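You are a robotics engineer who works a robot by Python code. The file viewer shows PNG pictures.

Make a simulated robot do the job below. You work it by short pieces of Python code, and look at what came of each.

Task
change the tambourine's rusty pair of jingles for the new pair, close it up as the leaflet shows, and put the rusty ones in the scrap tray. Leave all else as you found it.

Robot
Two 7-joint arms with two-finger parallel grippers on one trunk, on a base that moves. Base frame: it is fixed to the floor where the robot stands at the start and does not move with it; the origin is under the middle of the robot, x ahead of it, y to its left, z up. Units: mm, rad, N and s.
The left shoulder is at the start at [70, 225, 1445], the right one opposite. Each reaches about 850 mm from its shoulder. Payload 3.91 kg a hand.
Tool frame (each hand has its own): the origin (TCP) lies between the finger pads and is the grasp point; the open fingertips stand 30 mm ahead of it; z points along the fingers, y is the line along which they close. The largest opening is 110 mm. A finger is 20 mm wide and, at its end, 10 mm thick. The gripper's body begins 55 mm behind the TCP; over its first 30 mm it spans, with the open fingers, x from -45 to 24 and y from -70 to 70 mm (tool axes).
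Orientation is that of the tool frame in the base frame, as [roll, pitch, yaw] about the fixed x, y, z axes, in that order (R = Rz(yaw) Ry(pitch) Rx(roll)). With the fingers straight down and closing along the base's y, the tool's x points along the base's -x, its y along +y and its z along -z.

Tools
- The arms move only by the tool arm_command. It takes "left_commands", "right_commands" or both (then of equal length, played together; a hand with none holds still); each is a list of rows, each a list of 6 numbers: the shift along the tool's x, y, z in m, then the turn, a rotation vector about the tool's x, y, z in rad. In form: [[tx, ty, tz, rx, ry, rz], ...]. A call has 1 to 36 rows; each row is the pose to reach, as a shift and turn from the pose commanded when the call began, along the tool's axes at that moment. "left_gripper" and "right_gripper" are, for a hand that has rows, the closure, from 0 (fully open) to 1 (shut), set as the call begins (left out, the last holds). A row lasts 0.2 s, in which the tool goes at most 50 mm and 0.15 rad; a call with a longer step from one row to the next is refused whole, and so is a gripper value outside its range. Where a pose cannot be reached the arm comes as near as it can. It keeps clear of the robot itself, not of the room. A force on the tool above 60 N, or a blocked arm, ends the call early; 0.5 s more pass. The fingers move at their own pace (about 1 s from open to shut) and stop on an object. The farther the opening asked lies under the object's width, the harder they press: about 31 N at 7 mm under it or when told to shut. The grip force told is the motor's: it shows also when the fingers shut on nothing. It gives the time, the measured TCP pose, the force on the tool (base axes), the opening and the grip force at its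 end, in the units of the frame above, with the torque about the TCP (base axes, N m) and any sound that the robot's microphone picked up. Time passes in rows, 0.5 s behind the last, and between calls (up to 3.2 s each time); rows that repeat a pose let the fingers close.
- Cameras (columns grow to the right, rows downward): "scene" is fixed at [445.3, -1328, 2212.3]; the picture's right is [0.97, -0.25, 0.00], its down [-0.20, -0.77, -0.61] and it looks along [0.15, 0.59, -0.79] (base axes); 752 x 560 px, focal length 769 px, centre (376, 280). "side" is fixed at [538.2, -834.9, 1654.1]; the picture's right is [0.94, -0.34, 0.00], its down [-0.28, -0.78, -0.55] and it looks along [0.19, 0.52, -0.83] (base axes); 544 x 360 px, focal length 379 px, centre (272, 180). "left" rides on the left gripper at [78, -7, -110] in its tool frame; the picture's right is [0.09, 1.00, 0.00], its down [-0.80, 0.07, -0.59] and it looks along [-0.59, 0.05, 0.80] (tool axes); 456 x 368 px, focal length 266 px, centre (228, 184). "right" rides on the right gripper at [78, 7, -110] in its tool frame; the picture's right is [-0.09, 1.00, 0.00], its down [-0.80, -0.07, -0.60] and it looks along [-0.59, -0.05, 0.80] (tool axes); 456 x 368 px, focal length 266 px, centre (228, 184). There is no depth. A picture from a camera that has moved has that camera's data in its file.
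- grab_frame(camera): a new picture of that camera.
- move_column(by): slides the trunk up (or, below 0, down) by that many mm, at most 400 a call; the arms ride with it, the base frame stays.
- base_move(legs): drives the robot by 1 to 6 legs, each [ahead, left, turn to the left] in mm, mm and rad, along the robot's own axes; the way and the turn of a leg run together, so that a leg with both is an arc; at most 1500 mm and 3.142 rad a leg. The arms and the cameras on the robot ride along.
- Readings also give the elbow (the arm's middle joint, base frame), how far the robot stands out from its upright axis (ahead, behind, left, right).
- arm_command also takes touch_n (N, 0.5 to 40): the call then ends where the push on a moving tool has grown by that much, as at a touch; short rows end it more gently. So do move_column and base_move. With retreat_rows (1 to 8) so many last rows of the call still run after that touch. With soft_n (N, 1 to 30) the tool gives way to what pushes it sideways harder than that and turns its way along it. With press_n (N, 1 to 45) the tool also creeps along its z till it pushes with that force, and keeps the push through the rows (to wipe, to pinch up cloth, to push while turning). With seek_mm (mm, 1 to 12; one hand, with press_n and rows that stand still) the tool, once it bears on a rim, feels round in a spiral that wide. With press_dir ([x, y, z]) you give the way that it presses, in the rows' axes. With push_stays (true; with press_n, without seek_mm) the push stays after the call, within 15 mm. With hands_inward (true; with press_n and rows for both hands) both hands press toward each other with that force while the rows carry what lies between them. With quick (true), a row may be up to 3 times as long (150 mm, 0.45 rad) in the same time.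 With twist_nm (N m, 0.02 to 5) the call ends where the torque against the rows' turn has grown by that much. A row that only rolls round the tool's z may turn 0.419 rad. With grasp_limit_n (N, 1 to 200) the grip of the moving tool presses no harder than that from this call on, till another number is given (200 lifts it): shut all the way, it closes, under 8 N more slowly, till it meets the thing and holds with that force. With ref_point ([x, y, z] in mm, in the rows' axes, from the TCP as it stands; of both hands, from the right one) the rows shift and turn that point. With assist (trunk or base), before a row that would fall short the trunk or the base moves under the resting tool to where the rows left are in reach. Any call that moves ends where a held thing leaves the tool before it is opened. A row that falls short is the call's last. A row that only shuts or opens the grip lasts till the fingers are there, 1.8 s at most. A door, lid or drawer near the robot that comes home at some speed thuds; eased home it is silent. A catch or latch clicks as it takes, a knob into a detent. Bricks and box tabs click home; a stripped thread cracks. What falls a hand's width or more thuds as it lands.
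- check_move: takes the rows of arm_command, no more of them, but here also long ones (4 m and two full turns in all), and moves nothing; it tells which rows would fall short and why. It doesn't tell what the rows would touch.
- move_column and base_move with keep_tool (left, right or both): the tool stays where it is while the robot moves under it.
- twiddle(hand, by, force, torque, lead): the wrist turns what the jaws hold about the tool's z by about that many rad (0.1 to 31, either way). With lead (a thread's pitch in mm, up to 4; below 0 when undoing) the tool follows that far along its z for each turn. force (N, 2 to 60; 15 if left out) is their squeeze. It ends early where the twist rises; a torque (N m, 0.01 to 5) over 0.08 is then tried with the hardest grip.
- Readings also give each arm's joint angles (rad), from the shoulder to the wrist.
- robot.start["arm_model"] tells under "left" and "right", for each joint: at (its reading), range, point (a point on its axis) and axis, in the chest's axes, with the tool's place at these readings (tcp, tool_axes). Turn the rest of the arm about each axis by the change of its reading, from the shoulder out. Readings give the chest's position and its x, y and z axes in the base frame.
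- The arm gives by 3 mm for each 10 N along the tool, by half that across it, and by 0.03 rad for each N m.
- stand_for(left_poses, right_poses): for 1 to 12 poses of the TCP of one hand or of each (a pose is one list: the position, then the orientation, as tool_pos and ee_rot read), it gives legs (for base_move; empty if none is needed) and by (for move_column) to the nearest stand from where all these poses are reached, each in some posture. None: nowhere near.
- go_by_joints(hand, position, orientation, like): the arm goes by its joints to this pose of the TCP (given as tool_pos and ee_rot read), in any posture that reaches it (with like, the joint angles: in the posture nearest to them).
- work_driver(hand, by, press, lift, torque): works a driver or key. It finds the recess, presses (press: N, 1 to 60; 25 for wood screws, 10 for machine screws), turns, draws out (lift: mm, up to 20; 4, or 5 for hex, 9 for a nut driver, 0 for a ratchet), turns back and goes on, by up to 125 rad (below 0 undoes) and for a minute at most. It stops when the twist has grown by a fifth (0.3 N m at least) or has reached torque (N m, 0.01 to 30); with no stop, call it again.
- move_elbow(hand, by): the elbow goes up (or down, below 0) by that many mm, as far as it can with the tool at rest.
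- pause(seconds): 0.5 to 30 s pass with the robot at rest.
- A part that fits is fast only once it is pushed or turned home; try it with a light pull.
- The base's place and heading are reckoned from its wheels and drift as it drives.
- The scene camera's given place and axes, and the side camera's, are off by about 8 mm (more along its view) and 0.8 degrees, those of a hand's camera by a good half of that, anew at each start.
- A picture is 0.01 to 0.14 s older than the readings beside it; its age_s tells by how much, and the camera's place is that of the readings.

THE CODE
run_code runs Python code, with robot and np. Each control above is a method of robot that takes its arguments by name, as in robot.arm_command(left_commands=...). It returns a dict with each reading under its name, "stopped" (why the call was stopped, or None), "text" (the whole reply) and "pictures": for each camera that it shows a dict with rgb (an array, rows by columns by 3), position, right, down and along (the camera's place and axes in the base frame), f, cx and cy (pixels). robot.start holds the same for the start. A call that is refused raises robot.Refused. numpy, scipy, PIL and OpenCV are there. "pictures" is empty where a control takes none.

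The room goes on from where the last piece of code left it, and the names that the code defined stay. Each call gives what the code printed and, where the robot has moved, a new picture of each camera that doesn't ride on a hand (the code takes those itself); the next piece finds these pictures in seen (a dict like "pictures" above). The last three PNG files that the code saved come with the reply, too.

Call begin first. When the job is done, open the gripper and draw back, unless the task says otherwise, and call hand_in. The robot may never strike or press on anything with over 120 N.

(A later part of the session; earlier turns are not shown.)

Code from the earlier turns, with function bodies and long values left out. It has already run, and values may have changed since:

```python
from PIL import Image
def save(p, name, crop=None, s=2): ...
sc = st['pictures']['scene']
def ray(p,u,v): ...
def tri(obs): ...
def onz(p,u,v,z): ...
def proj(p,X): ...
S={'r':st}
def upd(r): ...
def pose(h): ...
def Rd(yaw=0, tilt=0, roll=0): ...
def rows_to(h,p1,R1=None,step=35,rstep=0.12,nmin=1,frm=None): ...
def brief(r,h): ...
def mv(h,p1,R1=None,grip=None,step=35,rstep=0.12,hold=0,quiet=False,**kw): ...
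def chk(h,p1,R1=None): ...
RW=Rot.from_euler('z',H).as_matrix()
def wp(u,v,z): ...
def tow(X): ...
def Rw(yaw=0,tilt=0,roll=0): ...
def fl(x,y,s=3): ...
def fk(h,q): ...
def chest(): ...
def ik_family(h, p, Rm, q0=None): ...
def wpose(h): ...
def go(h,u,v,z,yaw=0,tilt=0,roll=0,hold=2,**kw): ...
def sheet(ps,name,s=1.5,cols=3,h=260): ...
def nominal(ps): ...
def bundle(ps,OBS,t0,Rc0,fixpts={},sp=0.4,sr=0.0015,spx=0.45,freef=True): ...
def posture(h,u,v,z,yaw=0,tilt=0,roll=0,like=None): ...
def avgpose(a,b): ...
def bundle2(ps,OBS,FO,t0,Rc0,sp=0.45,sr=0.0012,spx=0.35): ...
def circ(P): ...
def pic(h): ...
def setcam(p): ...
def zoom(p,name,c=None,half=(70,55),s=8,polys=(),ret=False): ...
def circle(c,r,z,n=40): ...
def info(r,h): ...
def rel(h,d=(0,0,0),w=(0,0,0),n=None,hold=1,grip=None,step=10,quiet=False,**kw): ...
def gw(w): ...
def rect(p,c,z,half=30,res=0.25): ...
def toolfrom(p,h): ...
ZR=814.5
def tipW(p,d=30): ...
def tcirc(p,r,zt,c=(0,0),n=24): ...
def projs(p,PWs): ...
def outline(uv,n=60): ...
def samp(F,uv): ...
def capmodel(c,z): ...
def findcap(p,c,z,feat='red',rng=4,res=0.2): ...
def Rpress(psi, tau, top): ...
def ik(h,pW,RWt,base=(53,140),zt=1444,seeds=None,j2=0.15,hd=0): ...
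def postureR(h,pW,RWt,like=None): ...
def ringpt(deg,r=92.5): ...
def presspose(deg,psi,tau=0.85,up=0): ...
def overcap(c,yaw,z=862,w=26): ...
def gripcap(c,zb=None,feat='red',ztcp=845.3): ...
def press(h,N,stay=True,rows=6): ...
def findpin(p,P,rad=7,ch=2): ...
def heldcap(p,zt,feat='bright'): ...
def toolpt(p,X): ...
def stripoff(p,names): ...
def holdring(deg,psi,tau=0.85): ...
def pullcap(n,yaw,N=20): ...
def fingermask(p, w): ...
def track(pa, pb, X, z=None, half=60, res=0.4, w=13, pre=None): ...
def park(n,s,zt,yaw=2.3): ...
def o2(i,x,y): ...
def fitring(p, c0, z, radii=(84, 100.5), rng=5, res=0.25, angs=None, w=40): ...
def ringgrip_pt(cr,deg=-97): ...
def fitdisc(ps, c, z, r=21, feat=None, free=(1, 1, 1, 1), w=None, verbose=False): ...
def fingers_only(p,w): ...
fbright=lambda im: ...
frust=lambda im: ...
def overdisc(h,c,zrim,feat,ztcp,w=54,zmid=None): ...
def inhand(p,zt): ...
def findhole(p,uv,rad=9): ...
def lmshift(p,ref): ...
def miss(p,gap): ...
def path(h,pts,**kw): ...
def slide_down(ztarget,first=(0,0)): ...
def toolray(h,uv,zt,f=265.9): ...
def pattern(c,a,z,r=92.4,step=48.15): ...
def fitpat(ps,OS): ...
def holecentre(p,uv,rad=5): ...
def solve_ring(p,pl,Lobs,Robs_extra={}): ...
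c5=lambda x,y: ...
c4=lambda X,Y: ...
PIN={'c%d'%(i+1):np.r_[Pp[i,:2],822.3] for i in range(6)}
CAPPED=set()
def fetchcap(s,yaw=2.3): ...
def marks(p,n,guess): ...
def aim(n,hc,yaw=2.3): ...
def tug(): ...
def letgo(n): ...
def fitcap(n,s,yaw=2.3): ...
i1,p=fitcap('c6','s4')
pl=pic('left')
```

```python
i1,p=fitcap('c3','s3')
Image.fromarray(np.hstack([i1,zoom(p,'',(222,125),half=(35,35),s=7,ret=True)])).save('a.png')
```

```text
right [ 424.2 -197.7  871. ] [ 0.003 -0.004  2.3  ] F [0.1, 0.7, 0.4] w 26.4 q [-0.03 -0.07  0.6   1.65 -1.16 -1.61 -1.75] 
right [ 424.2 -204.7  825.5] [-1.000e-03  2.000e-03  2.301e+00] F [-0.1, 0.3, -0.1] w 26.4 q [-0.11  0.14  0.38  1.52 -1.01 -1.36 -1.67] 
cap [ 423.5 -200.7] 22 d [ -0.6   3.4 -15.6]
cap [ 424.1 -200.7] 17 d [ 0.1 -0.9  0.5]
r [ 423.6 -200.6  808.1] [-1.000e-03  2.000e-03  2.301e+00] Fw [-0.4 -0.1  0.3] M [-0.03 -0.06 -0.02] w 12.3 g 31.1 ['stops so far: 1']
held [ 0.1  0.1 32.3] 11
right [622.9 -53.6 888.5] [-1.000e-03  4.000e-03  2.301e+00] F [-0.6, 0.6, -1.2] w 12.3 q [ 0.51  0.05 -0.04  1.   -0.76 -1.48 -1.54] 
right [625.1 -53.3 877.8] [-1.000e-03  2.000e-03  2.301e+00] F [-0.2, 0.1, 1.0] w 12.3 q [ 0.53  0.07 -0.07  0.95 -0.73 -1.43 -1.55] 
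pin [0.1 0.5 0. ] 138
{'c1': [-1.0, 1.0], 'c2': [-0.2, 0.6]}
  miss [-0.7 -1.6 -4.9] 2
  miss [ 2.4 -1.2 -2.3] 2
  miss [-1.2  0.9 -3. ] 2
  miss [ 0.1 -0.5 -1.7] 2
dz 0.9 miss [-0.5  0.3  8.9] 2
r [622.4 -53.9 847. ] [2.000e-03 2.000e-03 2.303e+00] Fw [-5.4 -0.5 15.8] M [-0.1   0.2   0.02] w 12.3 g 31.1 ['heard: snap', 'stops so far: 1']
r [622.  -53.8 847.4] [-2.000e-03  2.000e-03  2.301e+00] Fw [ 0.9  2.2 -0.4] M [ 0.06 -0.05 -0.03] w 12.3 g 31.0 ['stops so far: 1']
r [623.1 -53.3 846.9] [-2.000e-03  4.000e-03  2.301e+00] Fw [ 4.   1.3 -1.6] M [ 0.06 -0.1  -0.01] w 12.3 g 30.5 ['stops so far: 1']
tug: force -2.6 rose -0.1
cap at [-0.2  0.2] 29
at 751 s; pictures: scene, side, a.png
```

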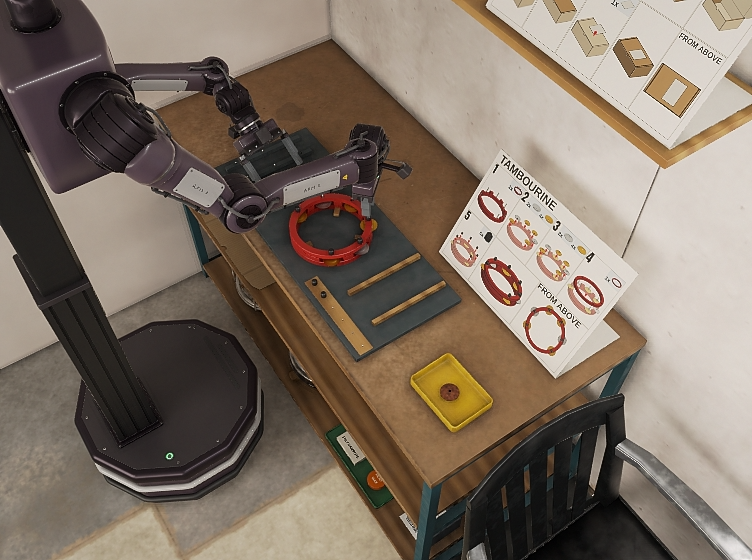

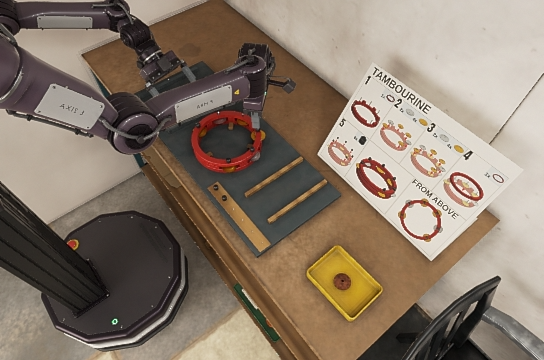

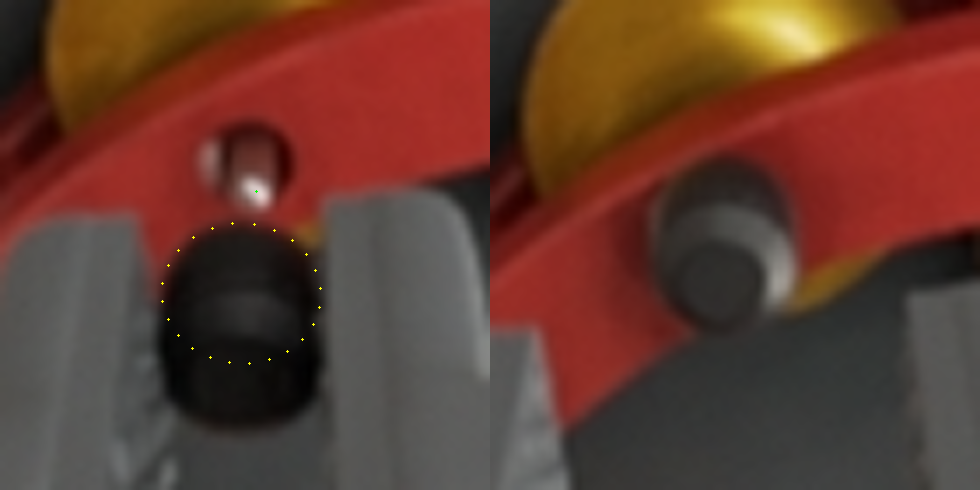

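```python
i1,p=fitcap('c4','s2')
Image.fromarray(np.hstack([i1,zoom(p,'',(222,125),half=(35,35),s=7,ret=True)])).save('a.png')
```

```text
right [ 425.2 -160.1  866.6] [-0.004  0.006  2.3  ] F [-0.2, -0.3, 0.0] w 26.5 q [-0.09 -0.05  0.46  1.68 -1.2  -1.57 -1.56] 
right [ 420.1 -162.4  827.5] [ 0.003 -0.006  2.3  ] F [0.0, -1.1, 0.4] w 26.5 q [-0.13  0.12  0.29  1.57 -1.04 -1.39 -1.55] 
cap [ 424.3 -160.9] 26 d [  4.3   1.2 -19.1]
cap [ 424.1 -161.7] 15 d [-2.5 -1.  -1.5]
r [ 423.8 -160.6  810.4] [ 2.0e-03 -6.0e-03  2.3e+00] Fw [-0.3  0.5  1. ] M [0.02 0.02 0.02] w 12.3 g 31.1 ['stops so far: 1']
held [ 0.8 -0.3 34.1] 12
right [629.2  22.9 887.5] [-4.000e-03  1.000e-03  2.302e+00] F [0.1, -0.7, -0.1] w 12.3 q [ 0.58 -0.02 -0.19  0.9  -0.72 -1.43 -1.42] 
right [623.8  19.  878.2] [-2.000e-03 -1.000e-03  2.302e+00] F [0.6, -0.2, -0.1] w 12.3 q [ 0.57 -0.01 -0.21  0.89 -0.72 -1.41 -1.42] 
pin [-0.7 -1.2  0. ] 138
{'c3': [-1.6, -1.5]}
  miss [ 0.2 -0.8 -4. ] 1
  miss [-0.6 -0.3 -3.2] 1
  miss [ 0.9 -0.  -3.5] 1
  miss [ 0.   0.5 -2.8] 1
r [625.5  22.2 848.2] [4.000e-03 1.000e-03 2.291e+00] Fw [ 1.5  1.6 -0.5] M [ 0.02 -0.02 -0.02] w 12.3 g 31.1 ['stops so far: 1', "stopped in row 14 (right hand): the force on the tool changed by as much as was asked; the commanded pose now lies on the row's line, as far along as the tool got"]
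dz 0.3 miss [-0.5  0.4  9. ] 1
r [625.8  22.3 848.1] [ 1.000e-02 -1.000e-03  2.297e+00] Fw [-6.7  3.5 14.3] M [ 0.    0.24 -0.04] w 12.2 g 31.5 ['heard: snap', 'stops so far: 1']
r [625.7  22.1 848.4] [2.000e-03 2.000e-03 2.292e+00] Fw [ 3.1  3.7 -2.4] M [ 0.09 -0.07  0.01] w 12.2 g 31.1 ['stops so far: 1']
tug: force -1.6 rose 0.4
cap at [0.4 0.4] 37
at 782 s; pictures: scene, side, a.png
```

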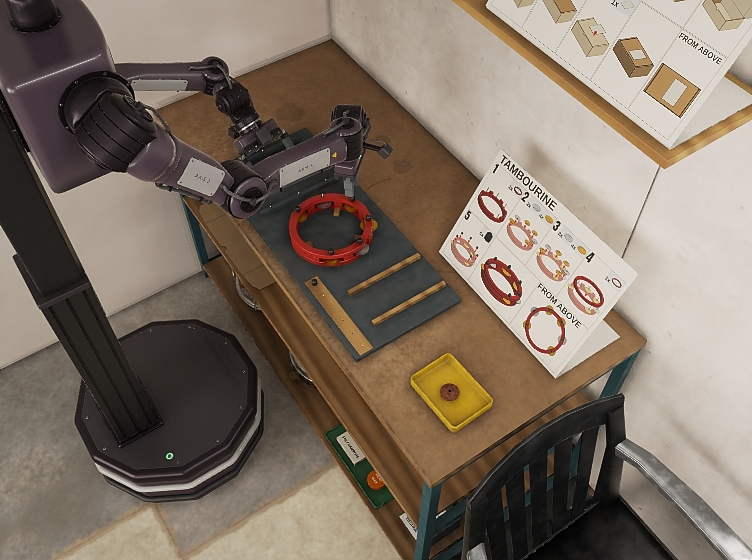

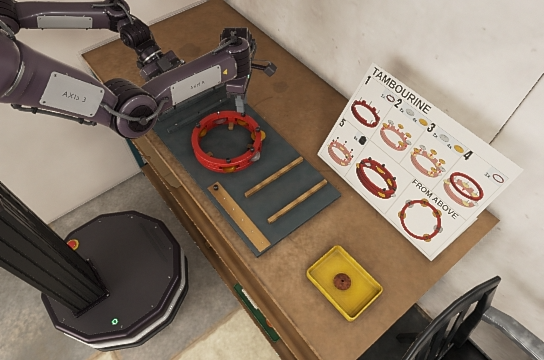

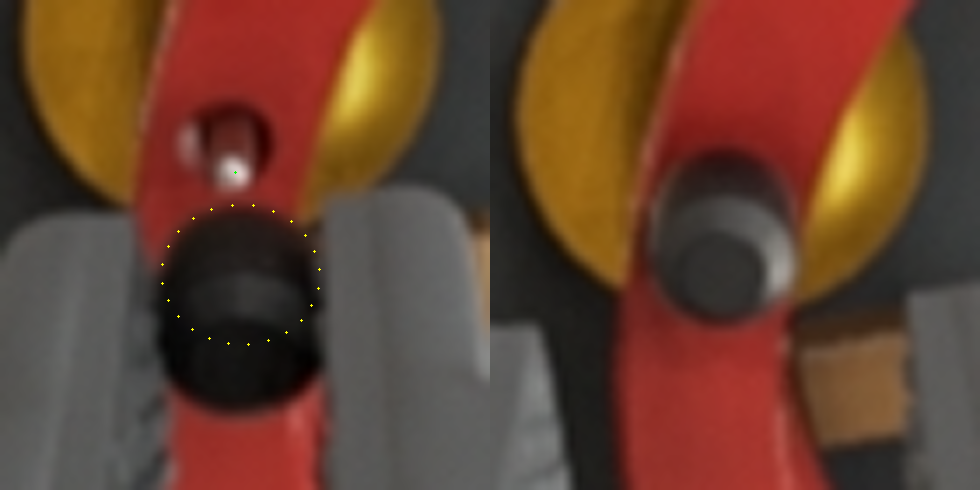

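```python
i1,p=fitcap('c5','s1',yaw=2.45)
Image.fromarray(np.hstack([i1,zoom(p,'',(222,125),half=(35,35),s=7,ret=True)])).save('a.png')
```

```text
right [ 432.3 -122.4  867.7] [5.000e-03 1.000e-03 2.302e+00] F [-0.2, -0.4, 0.1] w 26.2 q [-0.08 -0.04  0.35  1.67 -1.2  -1.59 -1.45] 
right [ 421.5 -118.   825.6] [-2.000e-03 -3.000e-03  2.301e+00] F [-0.3, -0.3, -0.4] w 26.2 q [-0.14  0.16  0.13  1.59 -1.05 -1.37 -1.37] 
cap [ 426.2 -118.7] 23 d [  5.2  -0.  -16.9]
cap [ 426.4 -119.1] 15 d [ 1.1 -1.7 -1.7]
r [ 425.2 -117.8  809.3] [-2.000e-03 -3.000e-03  2.301e+00] Fw [ 0.2 -1.1  0.2] M [-0.01  0.01 -0.01] w 12.2 g 30.7 ['stops so far: 1']
held [ 0.9  0.2 33.5] 8
right [574.5  75.1 890.1] [0.003 0.003 2.453] F [0.3, 0.3, 0.0] w 12.2 q [ 0.45 -0.07 -0.25  1.09 -0.88 -1.51 -1.32] 
right [570.8  71.1 877.3] [-0.005 -0.005  2.445] F [0.1, -0.1, 0.6] w 12.2 q [ 0.43 -0.05 -0.26  1.09 -0.88 -1.48 -1.32] 
pin [1.3 0.8 0. ] 131
{}
  miss [ 1.   1.5 -3.7] 0
  miss [ 1.  -0.1 -2.4] 0
  miss [-0.9  0.4 -4.3] 0
  miss [ 1.1  0.1 -3.4] 0
r [570.8  73.3 848.7] [-0.006 -0.005  2.446] Fw [ 2.7 -1.  -2.1] M [-0.   -0.06  0.02] w 12.2 g 31.1 ['heard: snap', 'stops so far: 1', "stopped in row 13 (right hand): the force on the tool changed by as much as was asked; the commanded pose now lies on the row's line, as far along as the tool got"]
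dz 1.4 miss [0.5 0.4 8.7] 0
r [570.8  73.5 848.6] [-0.006  0.003  2.448] Fw [-3.2 -4.1 15.6] M [-0.1   0.13  0.  ] w 12.2 g 30.7 ['stops so far: 1']
r [570.3  73.4 848.6] [-8.000e-03  1.000e-03  2.447e+00] Fw [ 2.5 -1.6 -0.9] M [-0.03 -0.08  0.04] w 12.2 g 31.5 ['stops so far: 1']
r [569.9  73.5 848.5] [-8.000e-03 -1.000e-03  2.448e+00] Fw [ 1.  -0.8 -2.2] M [ 0.01 -0.04  0.  ] w 12.2 g 31.2 ['stops so far: 1']
tug: force -2.1 rose -0.1
cap at [0.  1.2] 31
at 814 s; pictures: scene, side, a.png
```

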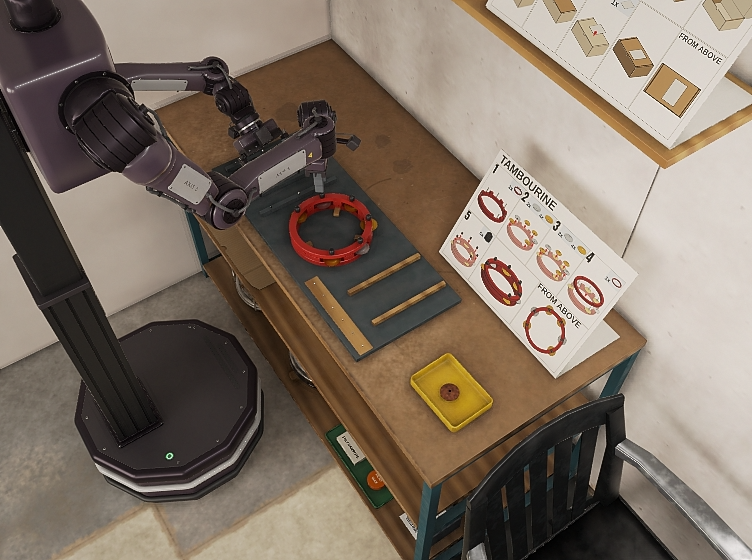

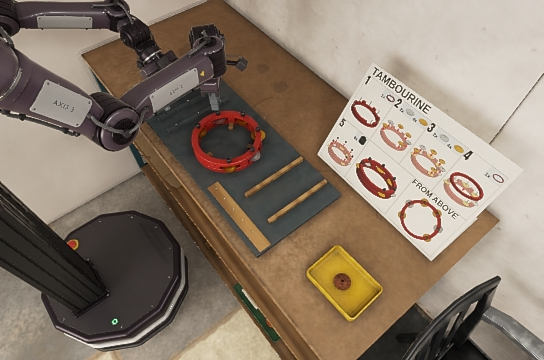

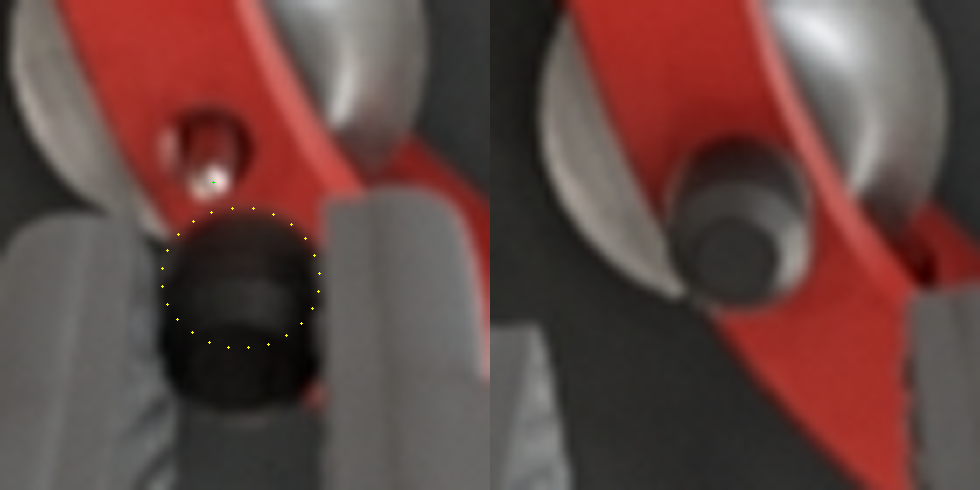

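```python
go('right',540,-20,925,yaw=1.9,grip=0,hold=0)
go('right',500,-30,940,yaw=1.3,hold=2)
pt=pic('right')
go('right',520,-260,910,yaw=1.3,hold=0)
Rm=Rpress(np.radians(100),0.85,0)
r=mv('left',wp(524,130,850),RW@Rm,step=12,hold=2,quiet=True)
pl=pic('left');save(pl['rgb'][:240][::-1,::-1],'b.png',(80,40,370,190),s=5)
rel('left',(0,10,30),quiet=True,hold=0)
r=mv('left',wp(455,85,880),RW@Rpress(np.radians(145),0.85,0),step=15,hold=0,quiet=True)
r=mv('left',wp(450,85,850),RW@Rpress(np.radians(145),0.85,0),step=10,hold=2,quiet=True)
pl2=pic('left');save(pl2['rgb'][:240][::-1,::-1],'c.png',(80,40,370,190),s=5)
save(pt['rgb'][:240],'a.png',s=2.5)
```

```text
right [542.5 -21.1 925.3] [2.000e-03 1.000e-03 1.898e+00] F [0.2, 0.1, -1.7] w 109.5 q [ 0.22 -0.12  0.09  1.47 -0.87 -1.75 -1.11] 
right [498.2 -32.8 940.2] [ 1.000e-03 -2.000e-03  1.302e+00] F [0.3, 0.2, 0.8] w 109.5 q [ 0.04 -0.14  0.08  1.73 -0.65 -1.8  -0.74] 
right [ 520.8 -259.9  908.1] [-0.003 -0.005  1.303] F [-0.1, 0.0, -0.4] w 109.5 q [ 0.23  0.06  0.57  1.42 -0.73 -1.68 -1.15]
at 826 s; pictures: scene, side, b.png, c.png, a.png
```

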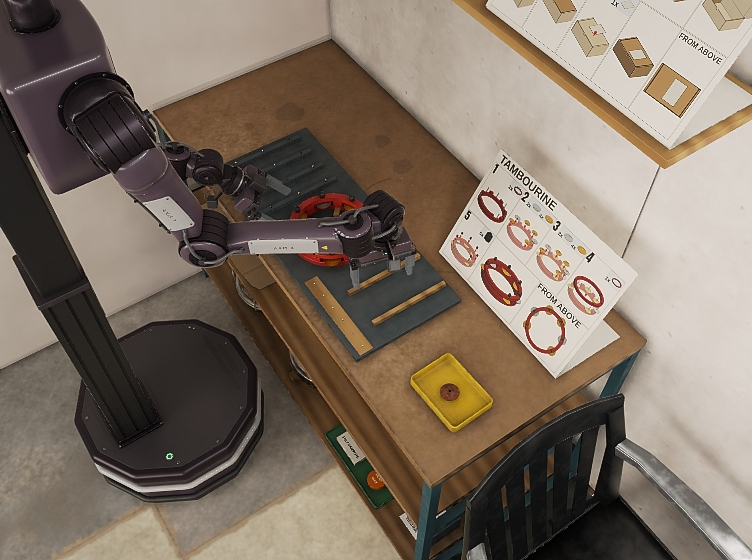

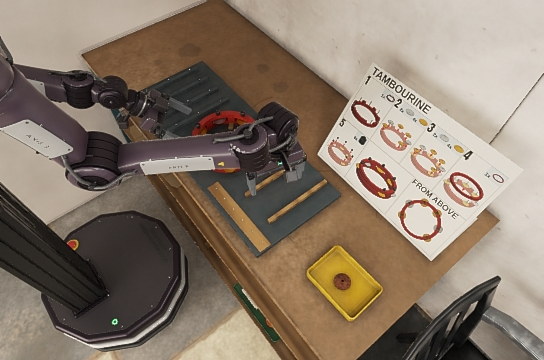

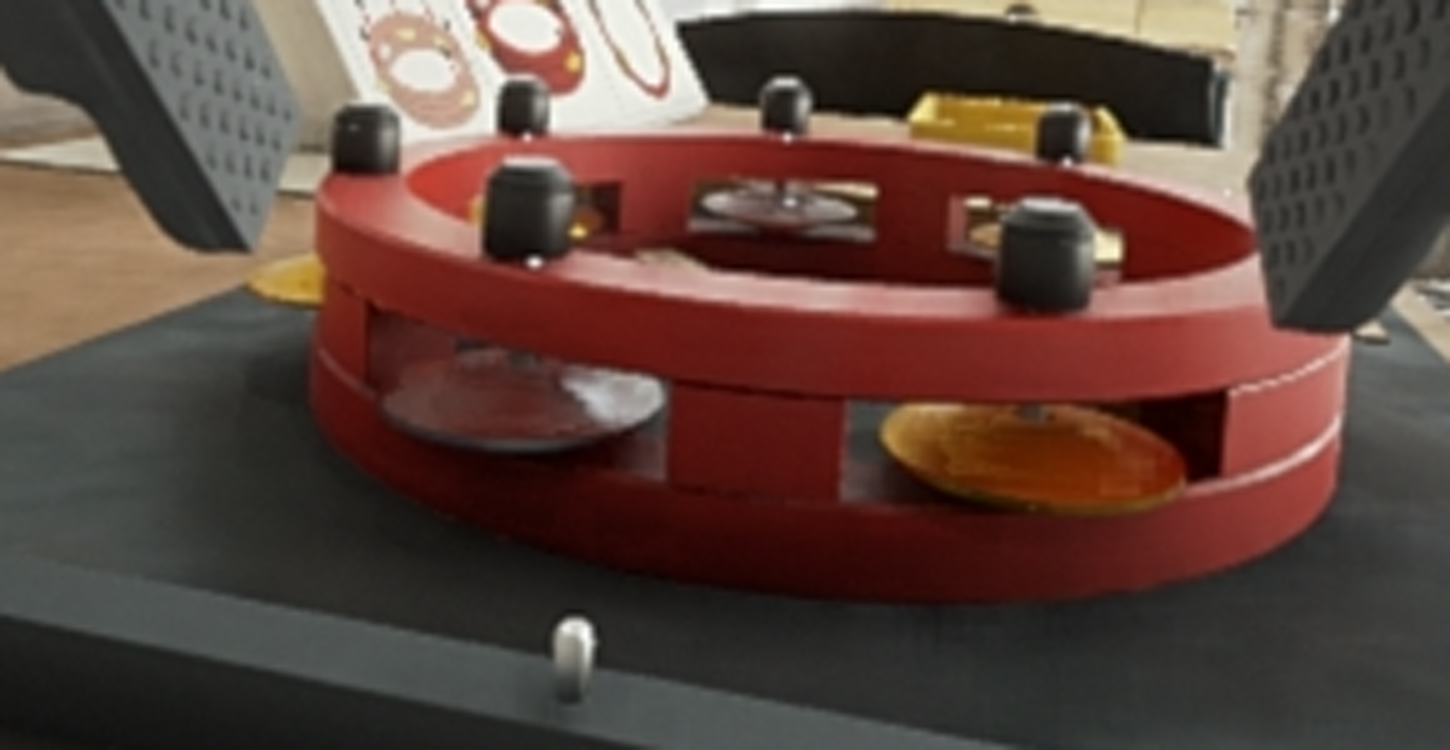

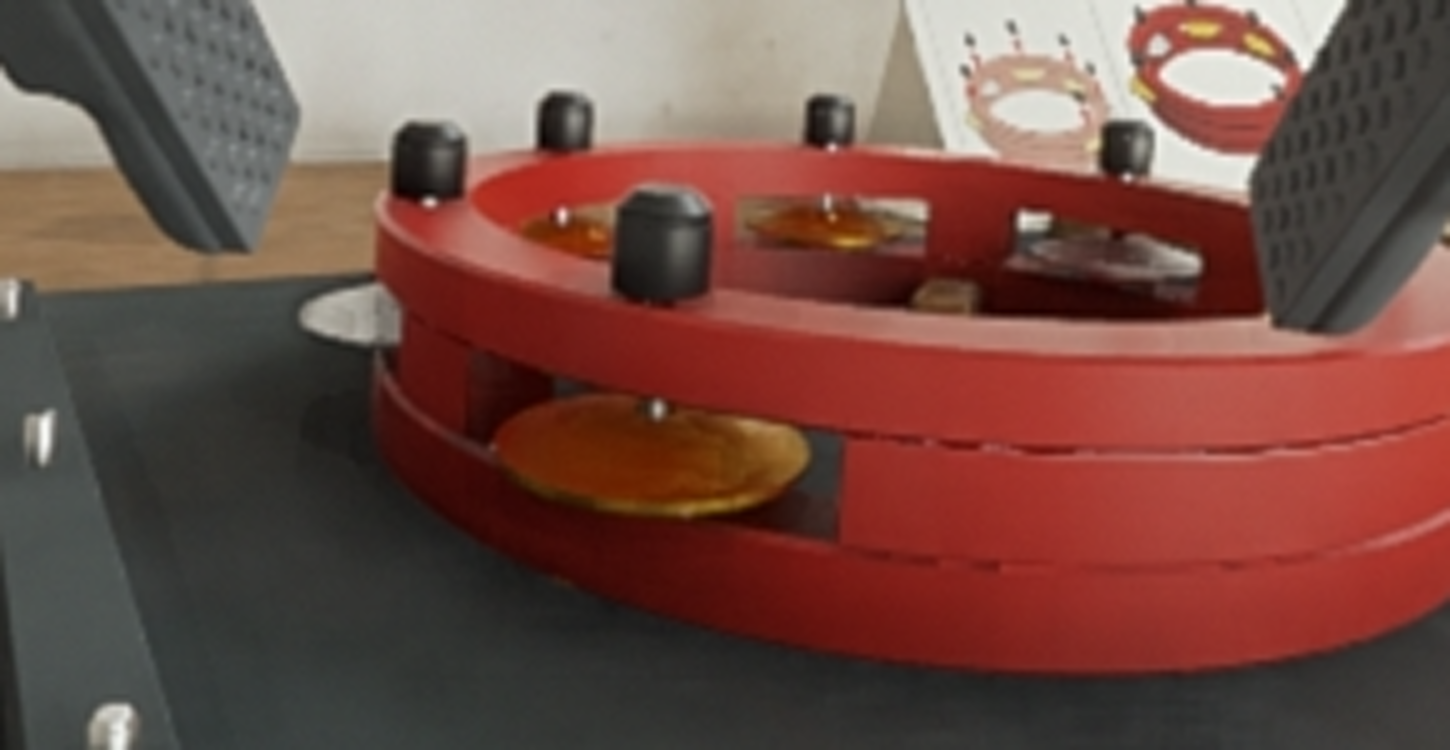

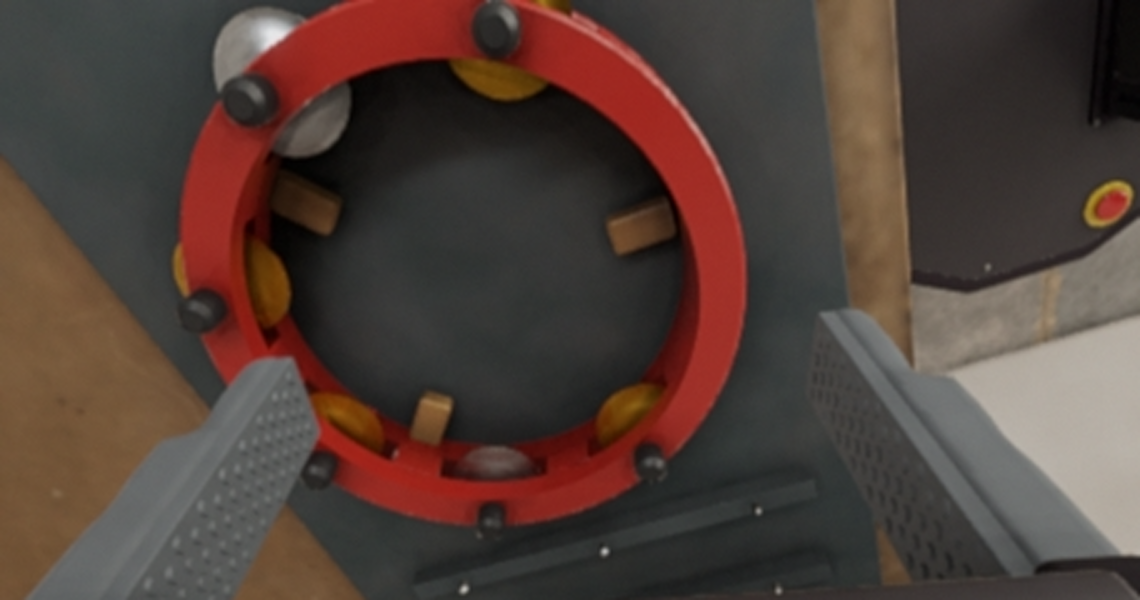

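```python
rel('left',(-10,40,60),step=15,quiet=True,hold=0)
r=posture('left',490,290,920,yaw=-0.6,like=[0.1,0,-0.2,1.5,0,-1.6,-0.4])
TV=[]
go('right',515,-380,900,yaw=0.3,hold=0)
for a in [(500,-430,880,-0.5),(515,-440,870,-1.3)]:
    go('right',*a);TV.append(pic('right'))
ftray=lambda im:-np.clip(im[...,1],40,170)
print('rim',fitdisc(TV,(514,-517),768,21.15,ftray,free=(1,1,1,0),w=110),'tray floor about',793.7-29.7)
Image.fromarray(np.hstack([zoom(q,'',projs(q,[(514,-517,768)])[0],half=(55,45),s=6,ret=True) for q in TV])).save('a.png')
```

```text
Traceback (most recent call last):
  File "code102", line 3, in <module>
    r=posture('left',490,290,920,yaw=-0.6,like=[0.1,0,-0.2,1.5,0,-1.6,-0.4])
  File "code19", line 13, in posture
    r=upd(robot.go_by_joints(hand=h,position=list(wp(u,v,z)),orientation=list(Rot.from_matrix(Rw(yaw,tilt,roll)).as_euler('xyz')),**({'like':list(like)} if like is not None else {})))
          ~~~~~~~~~~~~~~~~~~^^^^^^^^^^^^^^^^^^^^^^^^^^^^^^^^^^^^^^^^^^^^^^^^^^^^^^^^^^^^^^^^^^^^^^^^^^^^^^^^^^^^^^^^^^^^^^^^^^^^^^^^^^^^^^^^^^^^^^^^^^^^^^^^^^^^^^^^^^^^^^^^^^^^^^^^^^
Refused: it found no way there; nothing moved
at 827 s; pictures: scene, side
```

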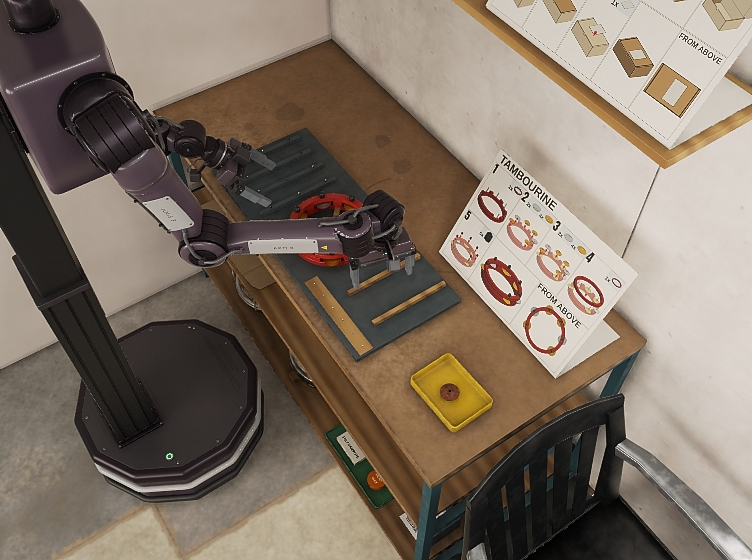

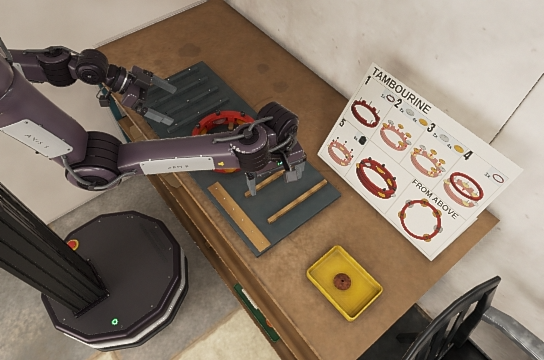

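```python
rel('left',(10,130,40),step=25)
TV=[]
go('right',525,-350,900,yaw=0.3,hold=0)
for a in [(510,-420,880,-0.5),(515,-430,870,-1.3)]:
    go('right',*a);TV.append(pic('right'))
ftray=lambda im:-np.clip(im[...,1],40,170)
print('rim',fitdisc(TV,(514,-517),768,21.15,ftray,free=(1,1,1,0),w=110),'tray floor about',793.7-29.7)
Image.fromarray(np.hstack([zoom(q,'',projs(q,[(514,-517,768)])[0],half=(55,45),s=6,ret=True) for q in TV])).save('a.png')
```

```text
l [448.2 253.4 948.3] [ 0.003 -0.852 -0.615] Fw [-0.8  0.3 -0.1] M [-0.02 -0.02  0.01] w 109.8 g 0.0 ['stops so far: 1']
right [ 523.6 -348.1  899.6] [0.001 0.007 0.299] F [-0.6, -0.3, 0.3] w 109.5 q [ 0.3   0.2   0.58  1.23 -0.28 -1.6  -0.64] 
right [ 511.3 -420.1  881.6] [ 0.001 -0.004 -0.496] F [0.7, 0.3, 0.1] w 109.5 q [ 0.38  0.3   0.64  1.02  0.06 -1.49 -0.26] 
right [ 513.9 -428.8  867.4] [ 2.000e-03 -1.000e-03 -1.307e+00] F [-0.7, -0.6, 0.1] w 109.5 q [ 0.48  0.3   0.64  0.87  0.44 -1.41  0.18] 
rim (array([ 513.01937597, -512.94495419,  775.21344505,   21.15      ]), 94, np.float64(0.555458471722402)) tray floor about 764.0
at 835 s; pictures: scene, side, a.png
```

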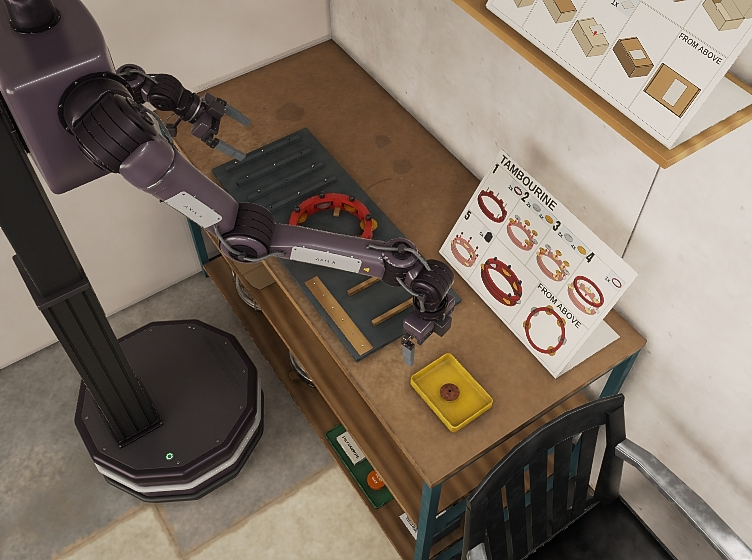

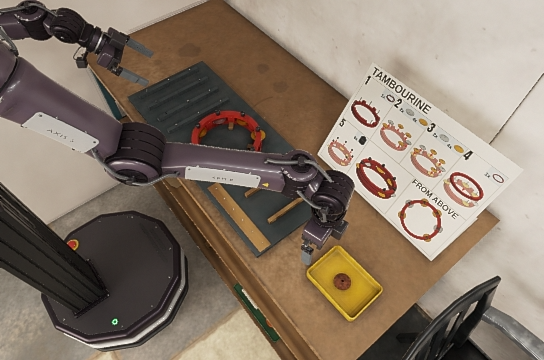

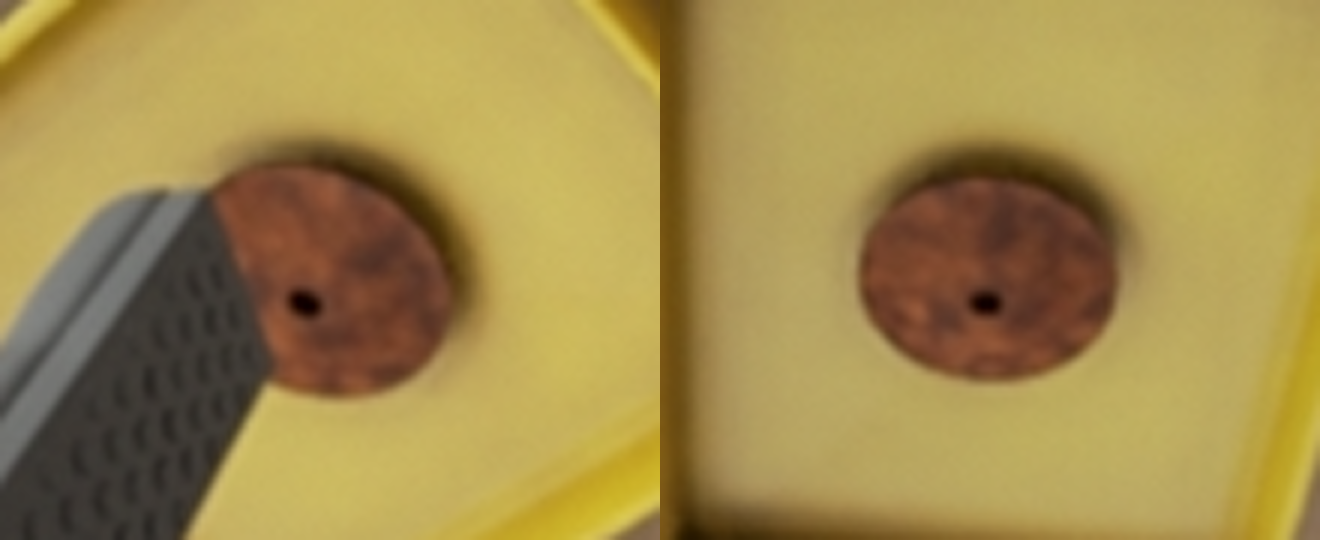

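```python
go('right',520,-330,905,yaw=-0.2,hold=0)
r=upd(robot.move_column(by=70))
r=upd(robot.base_move(legs=[[-130,0,0]]));info(r,'left');info(r,'right')
a=robot.grab_frame(camera='scene')['pictures']['scene']
save(np.hstack([sc['rgb'][110:450,200:520],a['rgb'][110:450,200:520]]),'a.png',s=2.6)
```

```text
right [ 520.1 -331.4  905.2] [-0.001  0.001 -0.199] F [0.3, -0.2, 1.0] w 109.5 q [ 0.26  0.15  0.52  1.33  0.02 -1.63 -0.36] 
l [ 316.2  254.6 1018.8] [ 0.009 -0.846 -0.617] Fw [-0.1  0.4  0.9] M [-0.01  0.01  0.02] w 109.8 g 0.1 ['stops so far: 1']
r [ 389.6 -330.   975.5] [-0.001  0.001 -0.197] Fw [-0.2 -0.6 -0.3] M [ 0.01 -0.03  0.  ] w 109.5 g 0.1 ['stops so far: 1']
at 841 s; pictures: scene, side, a.png
```

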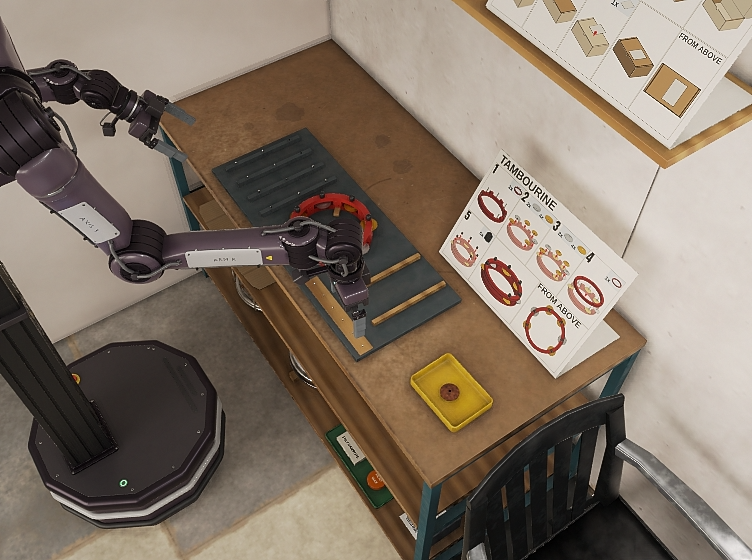

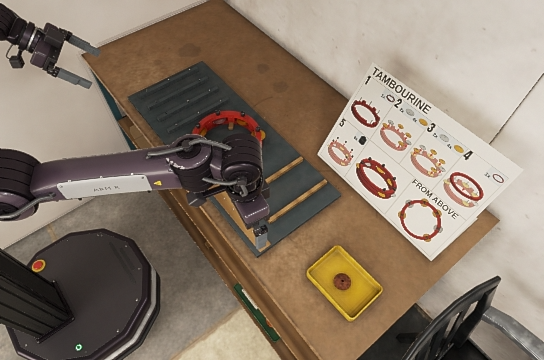

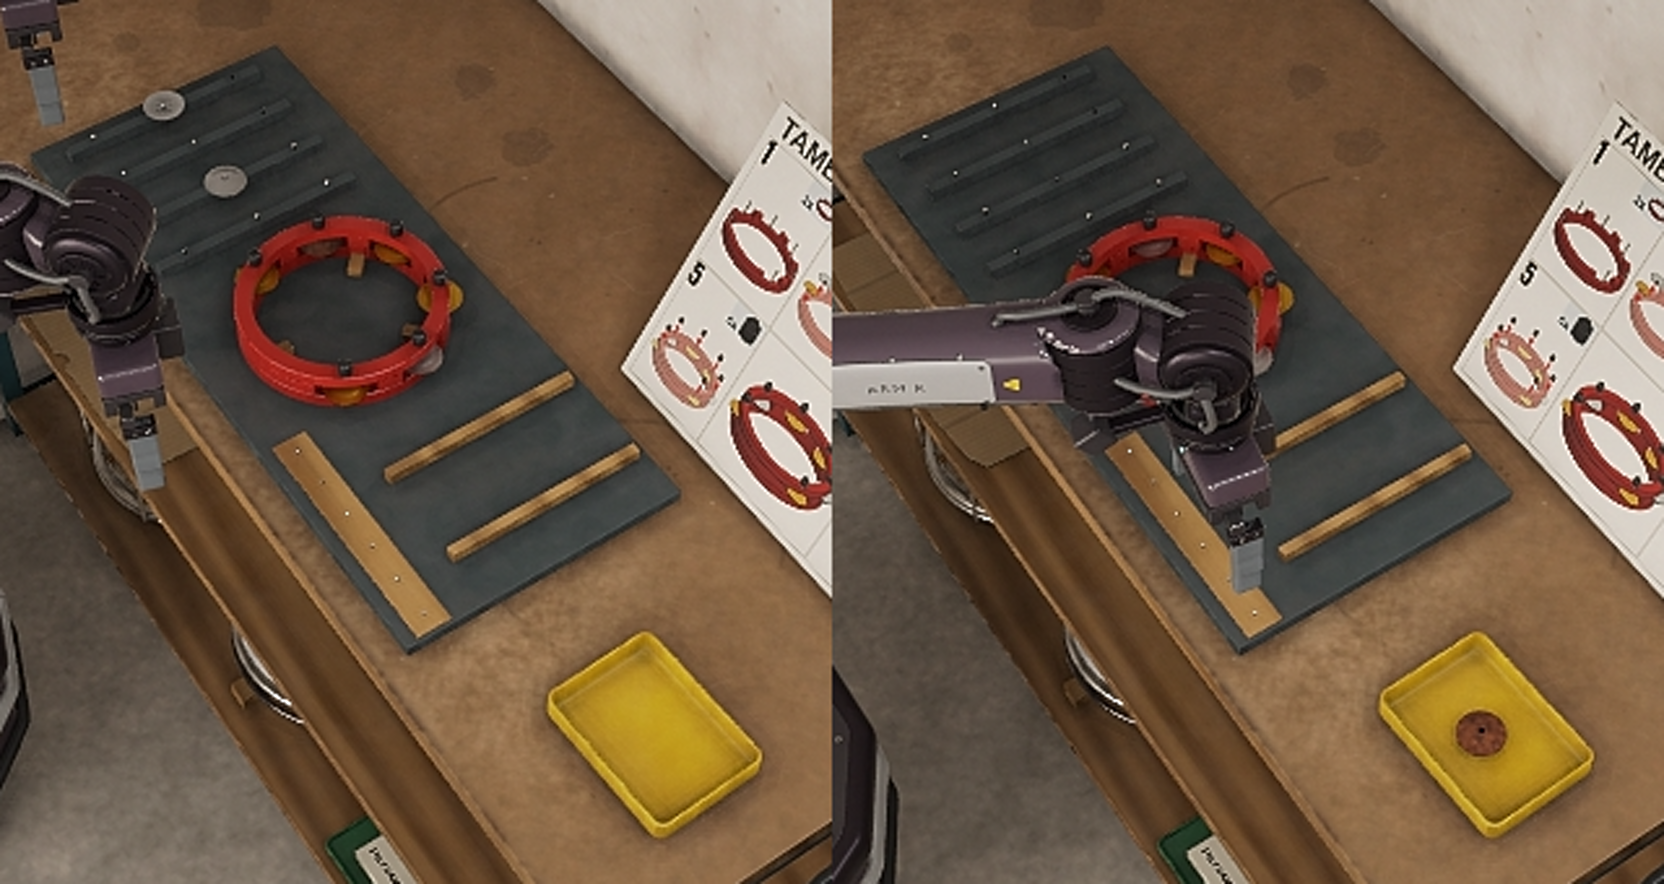

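Request:
hand_in()

```text
Handed in.
```

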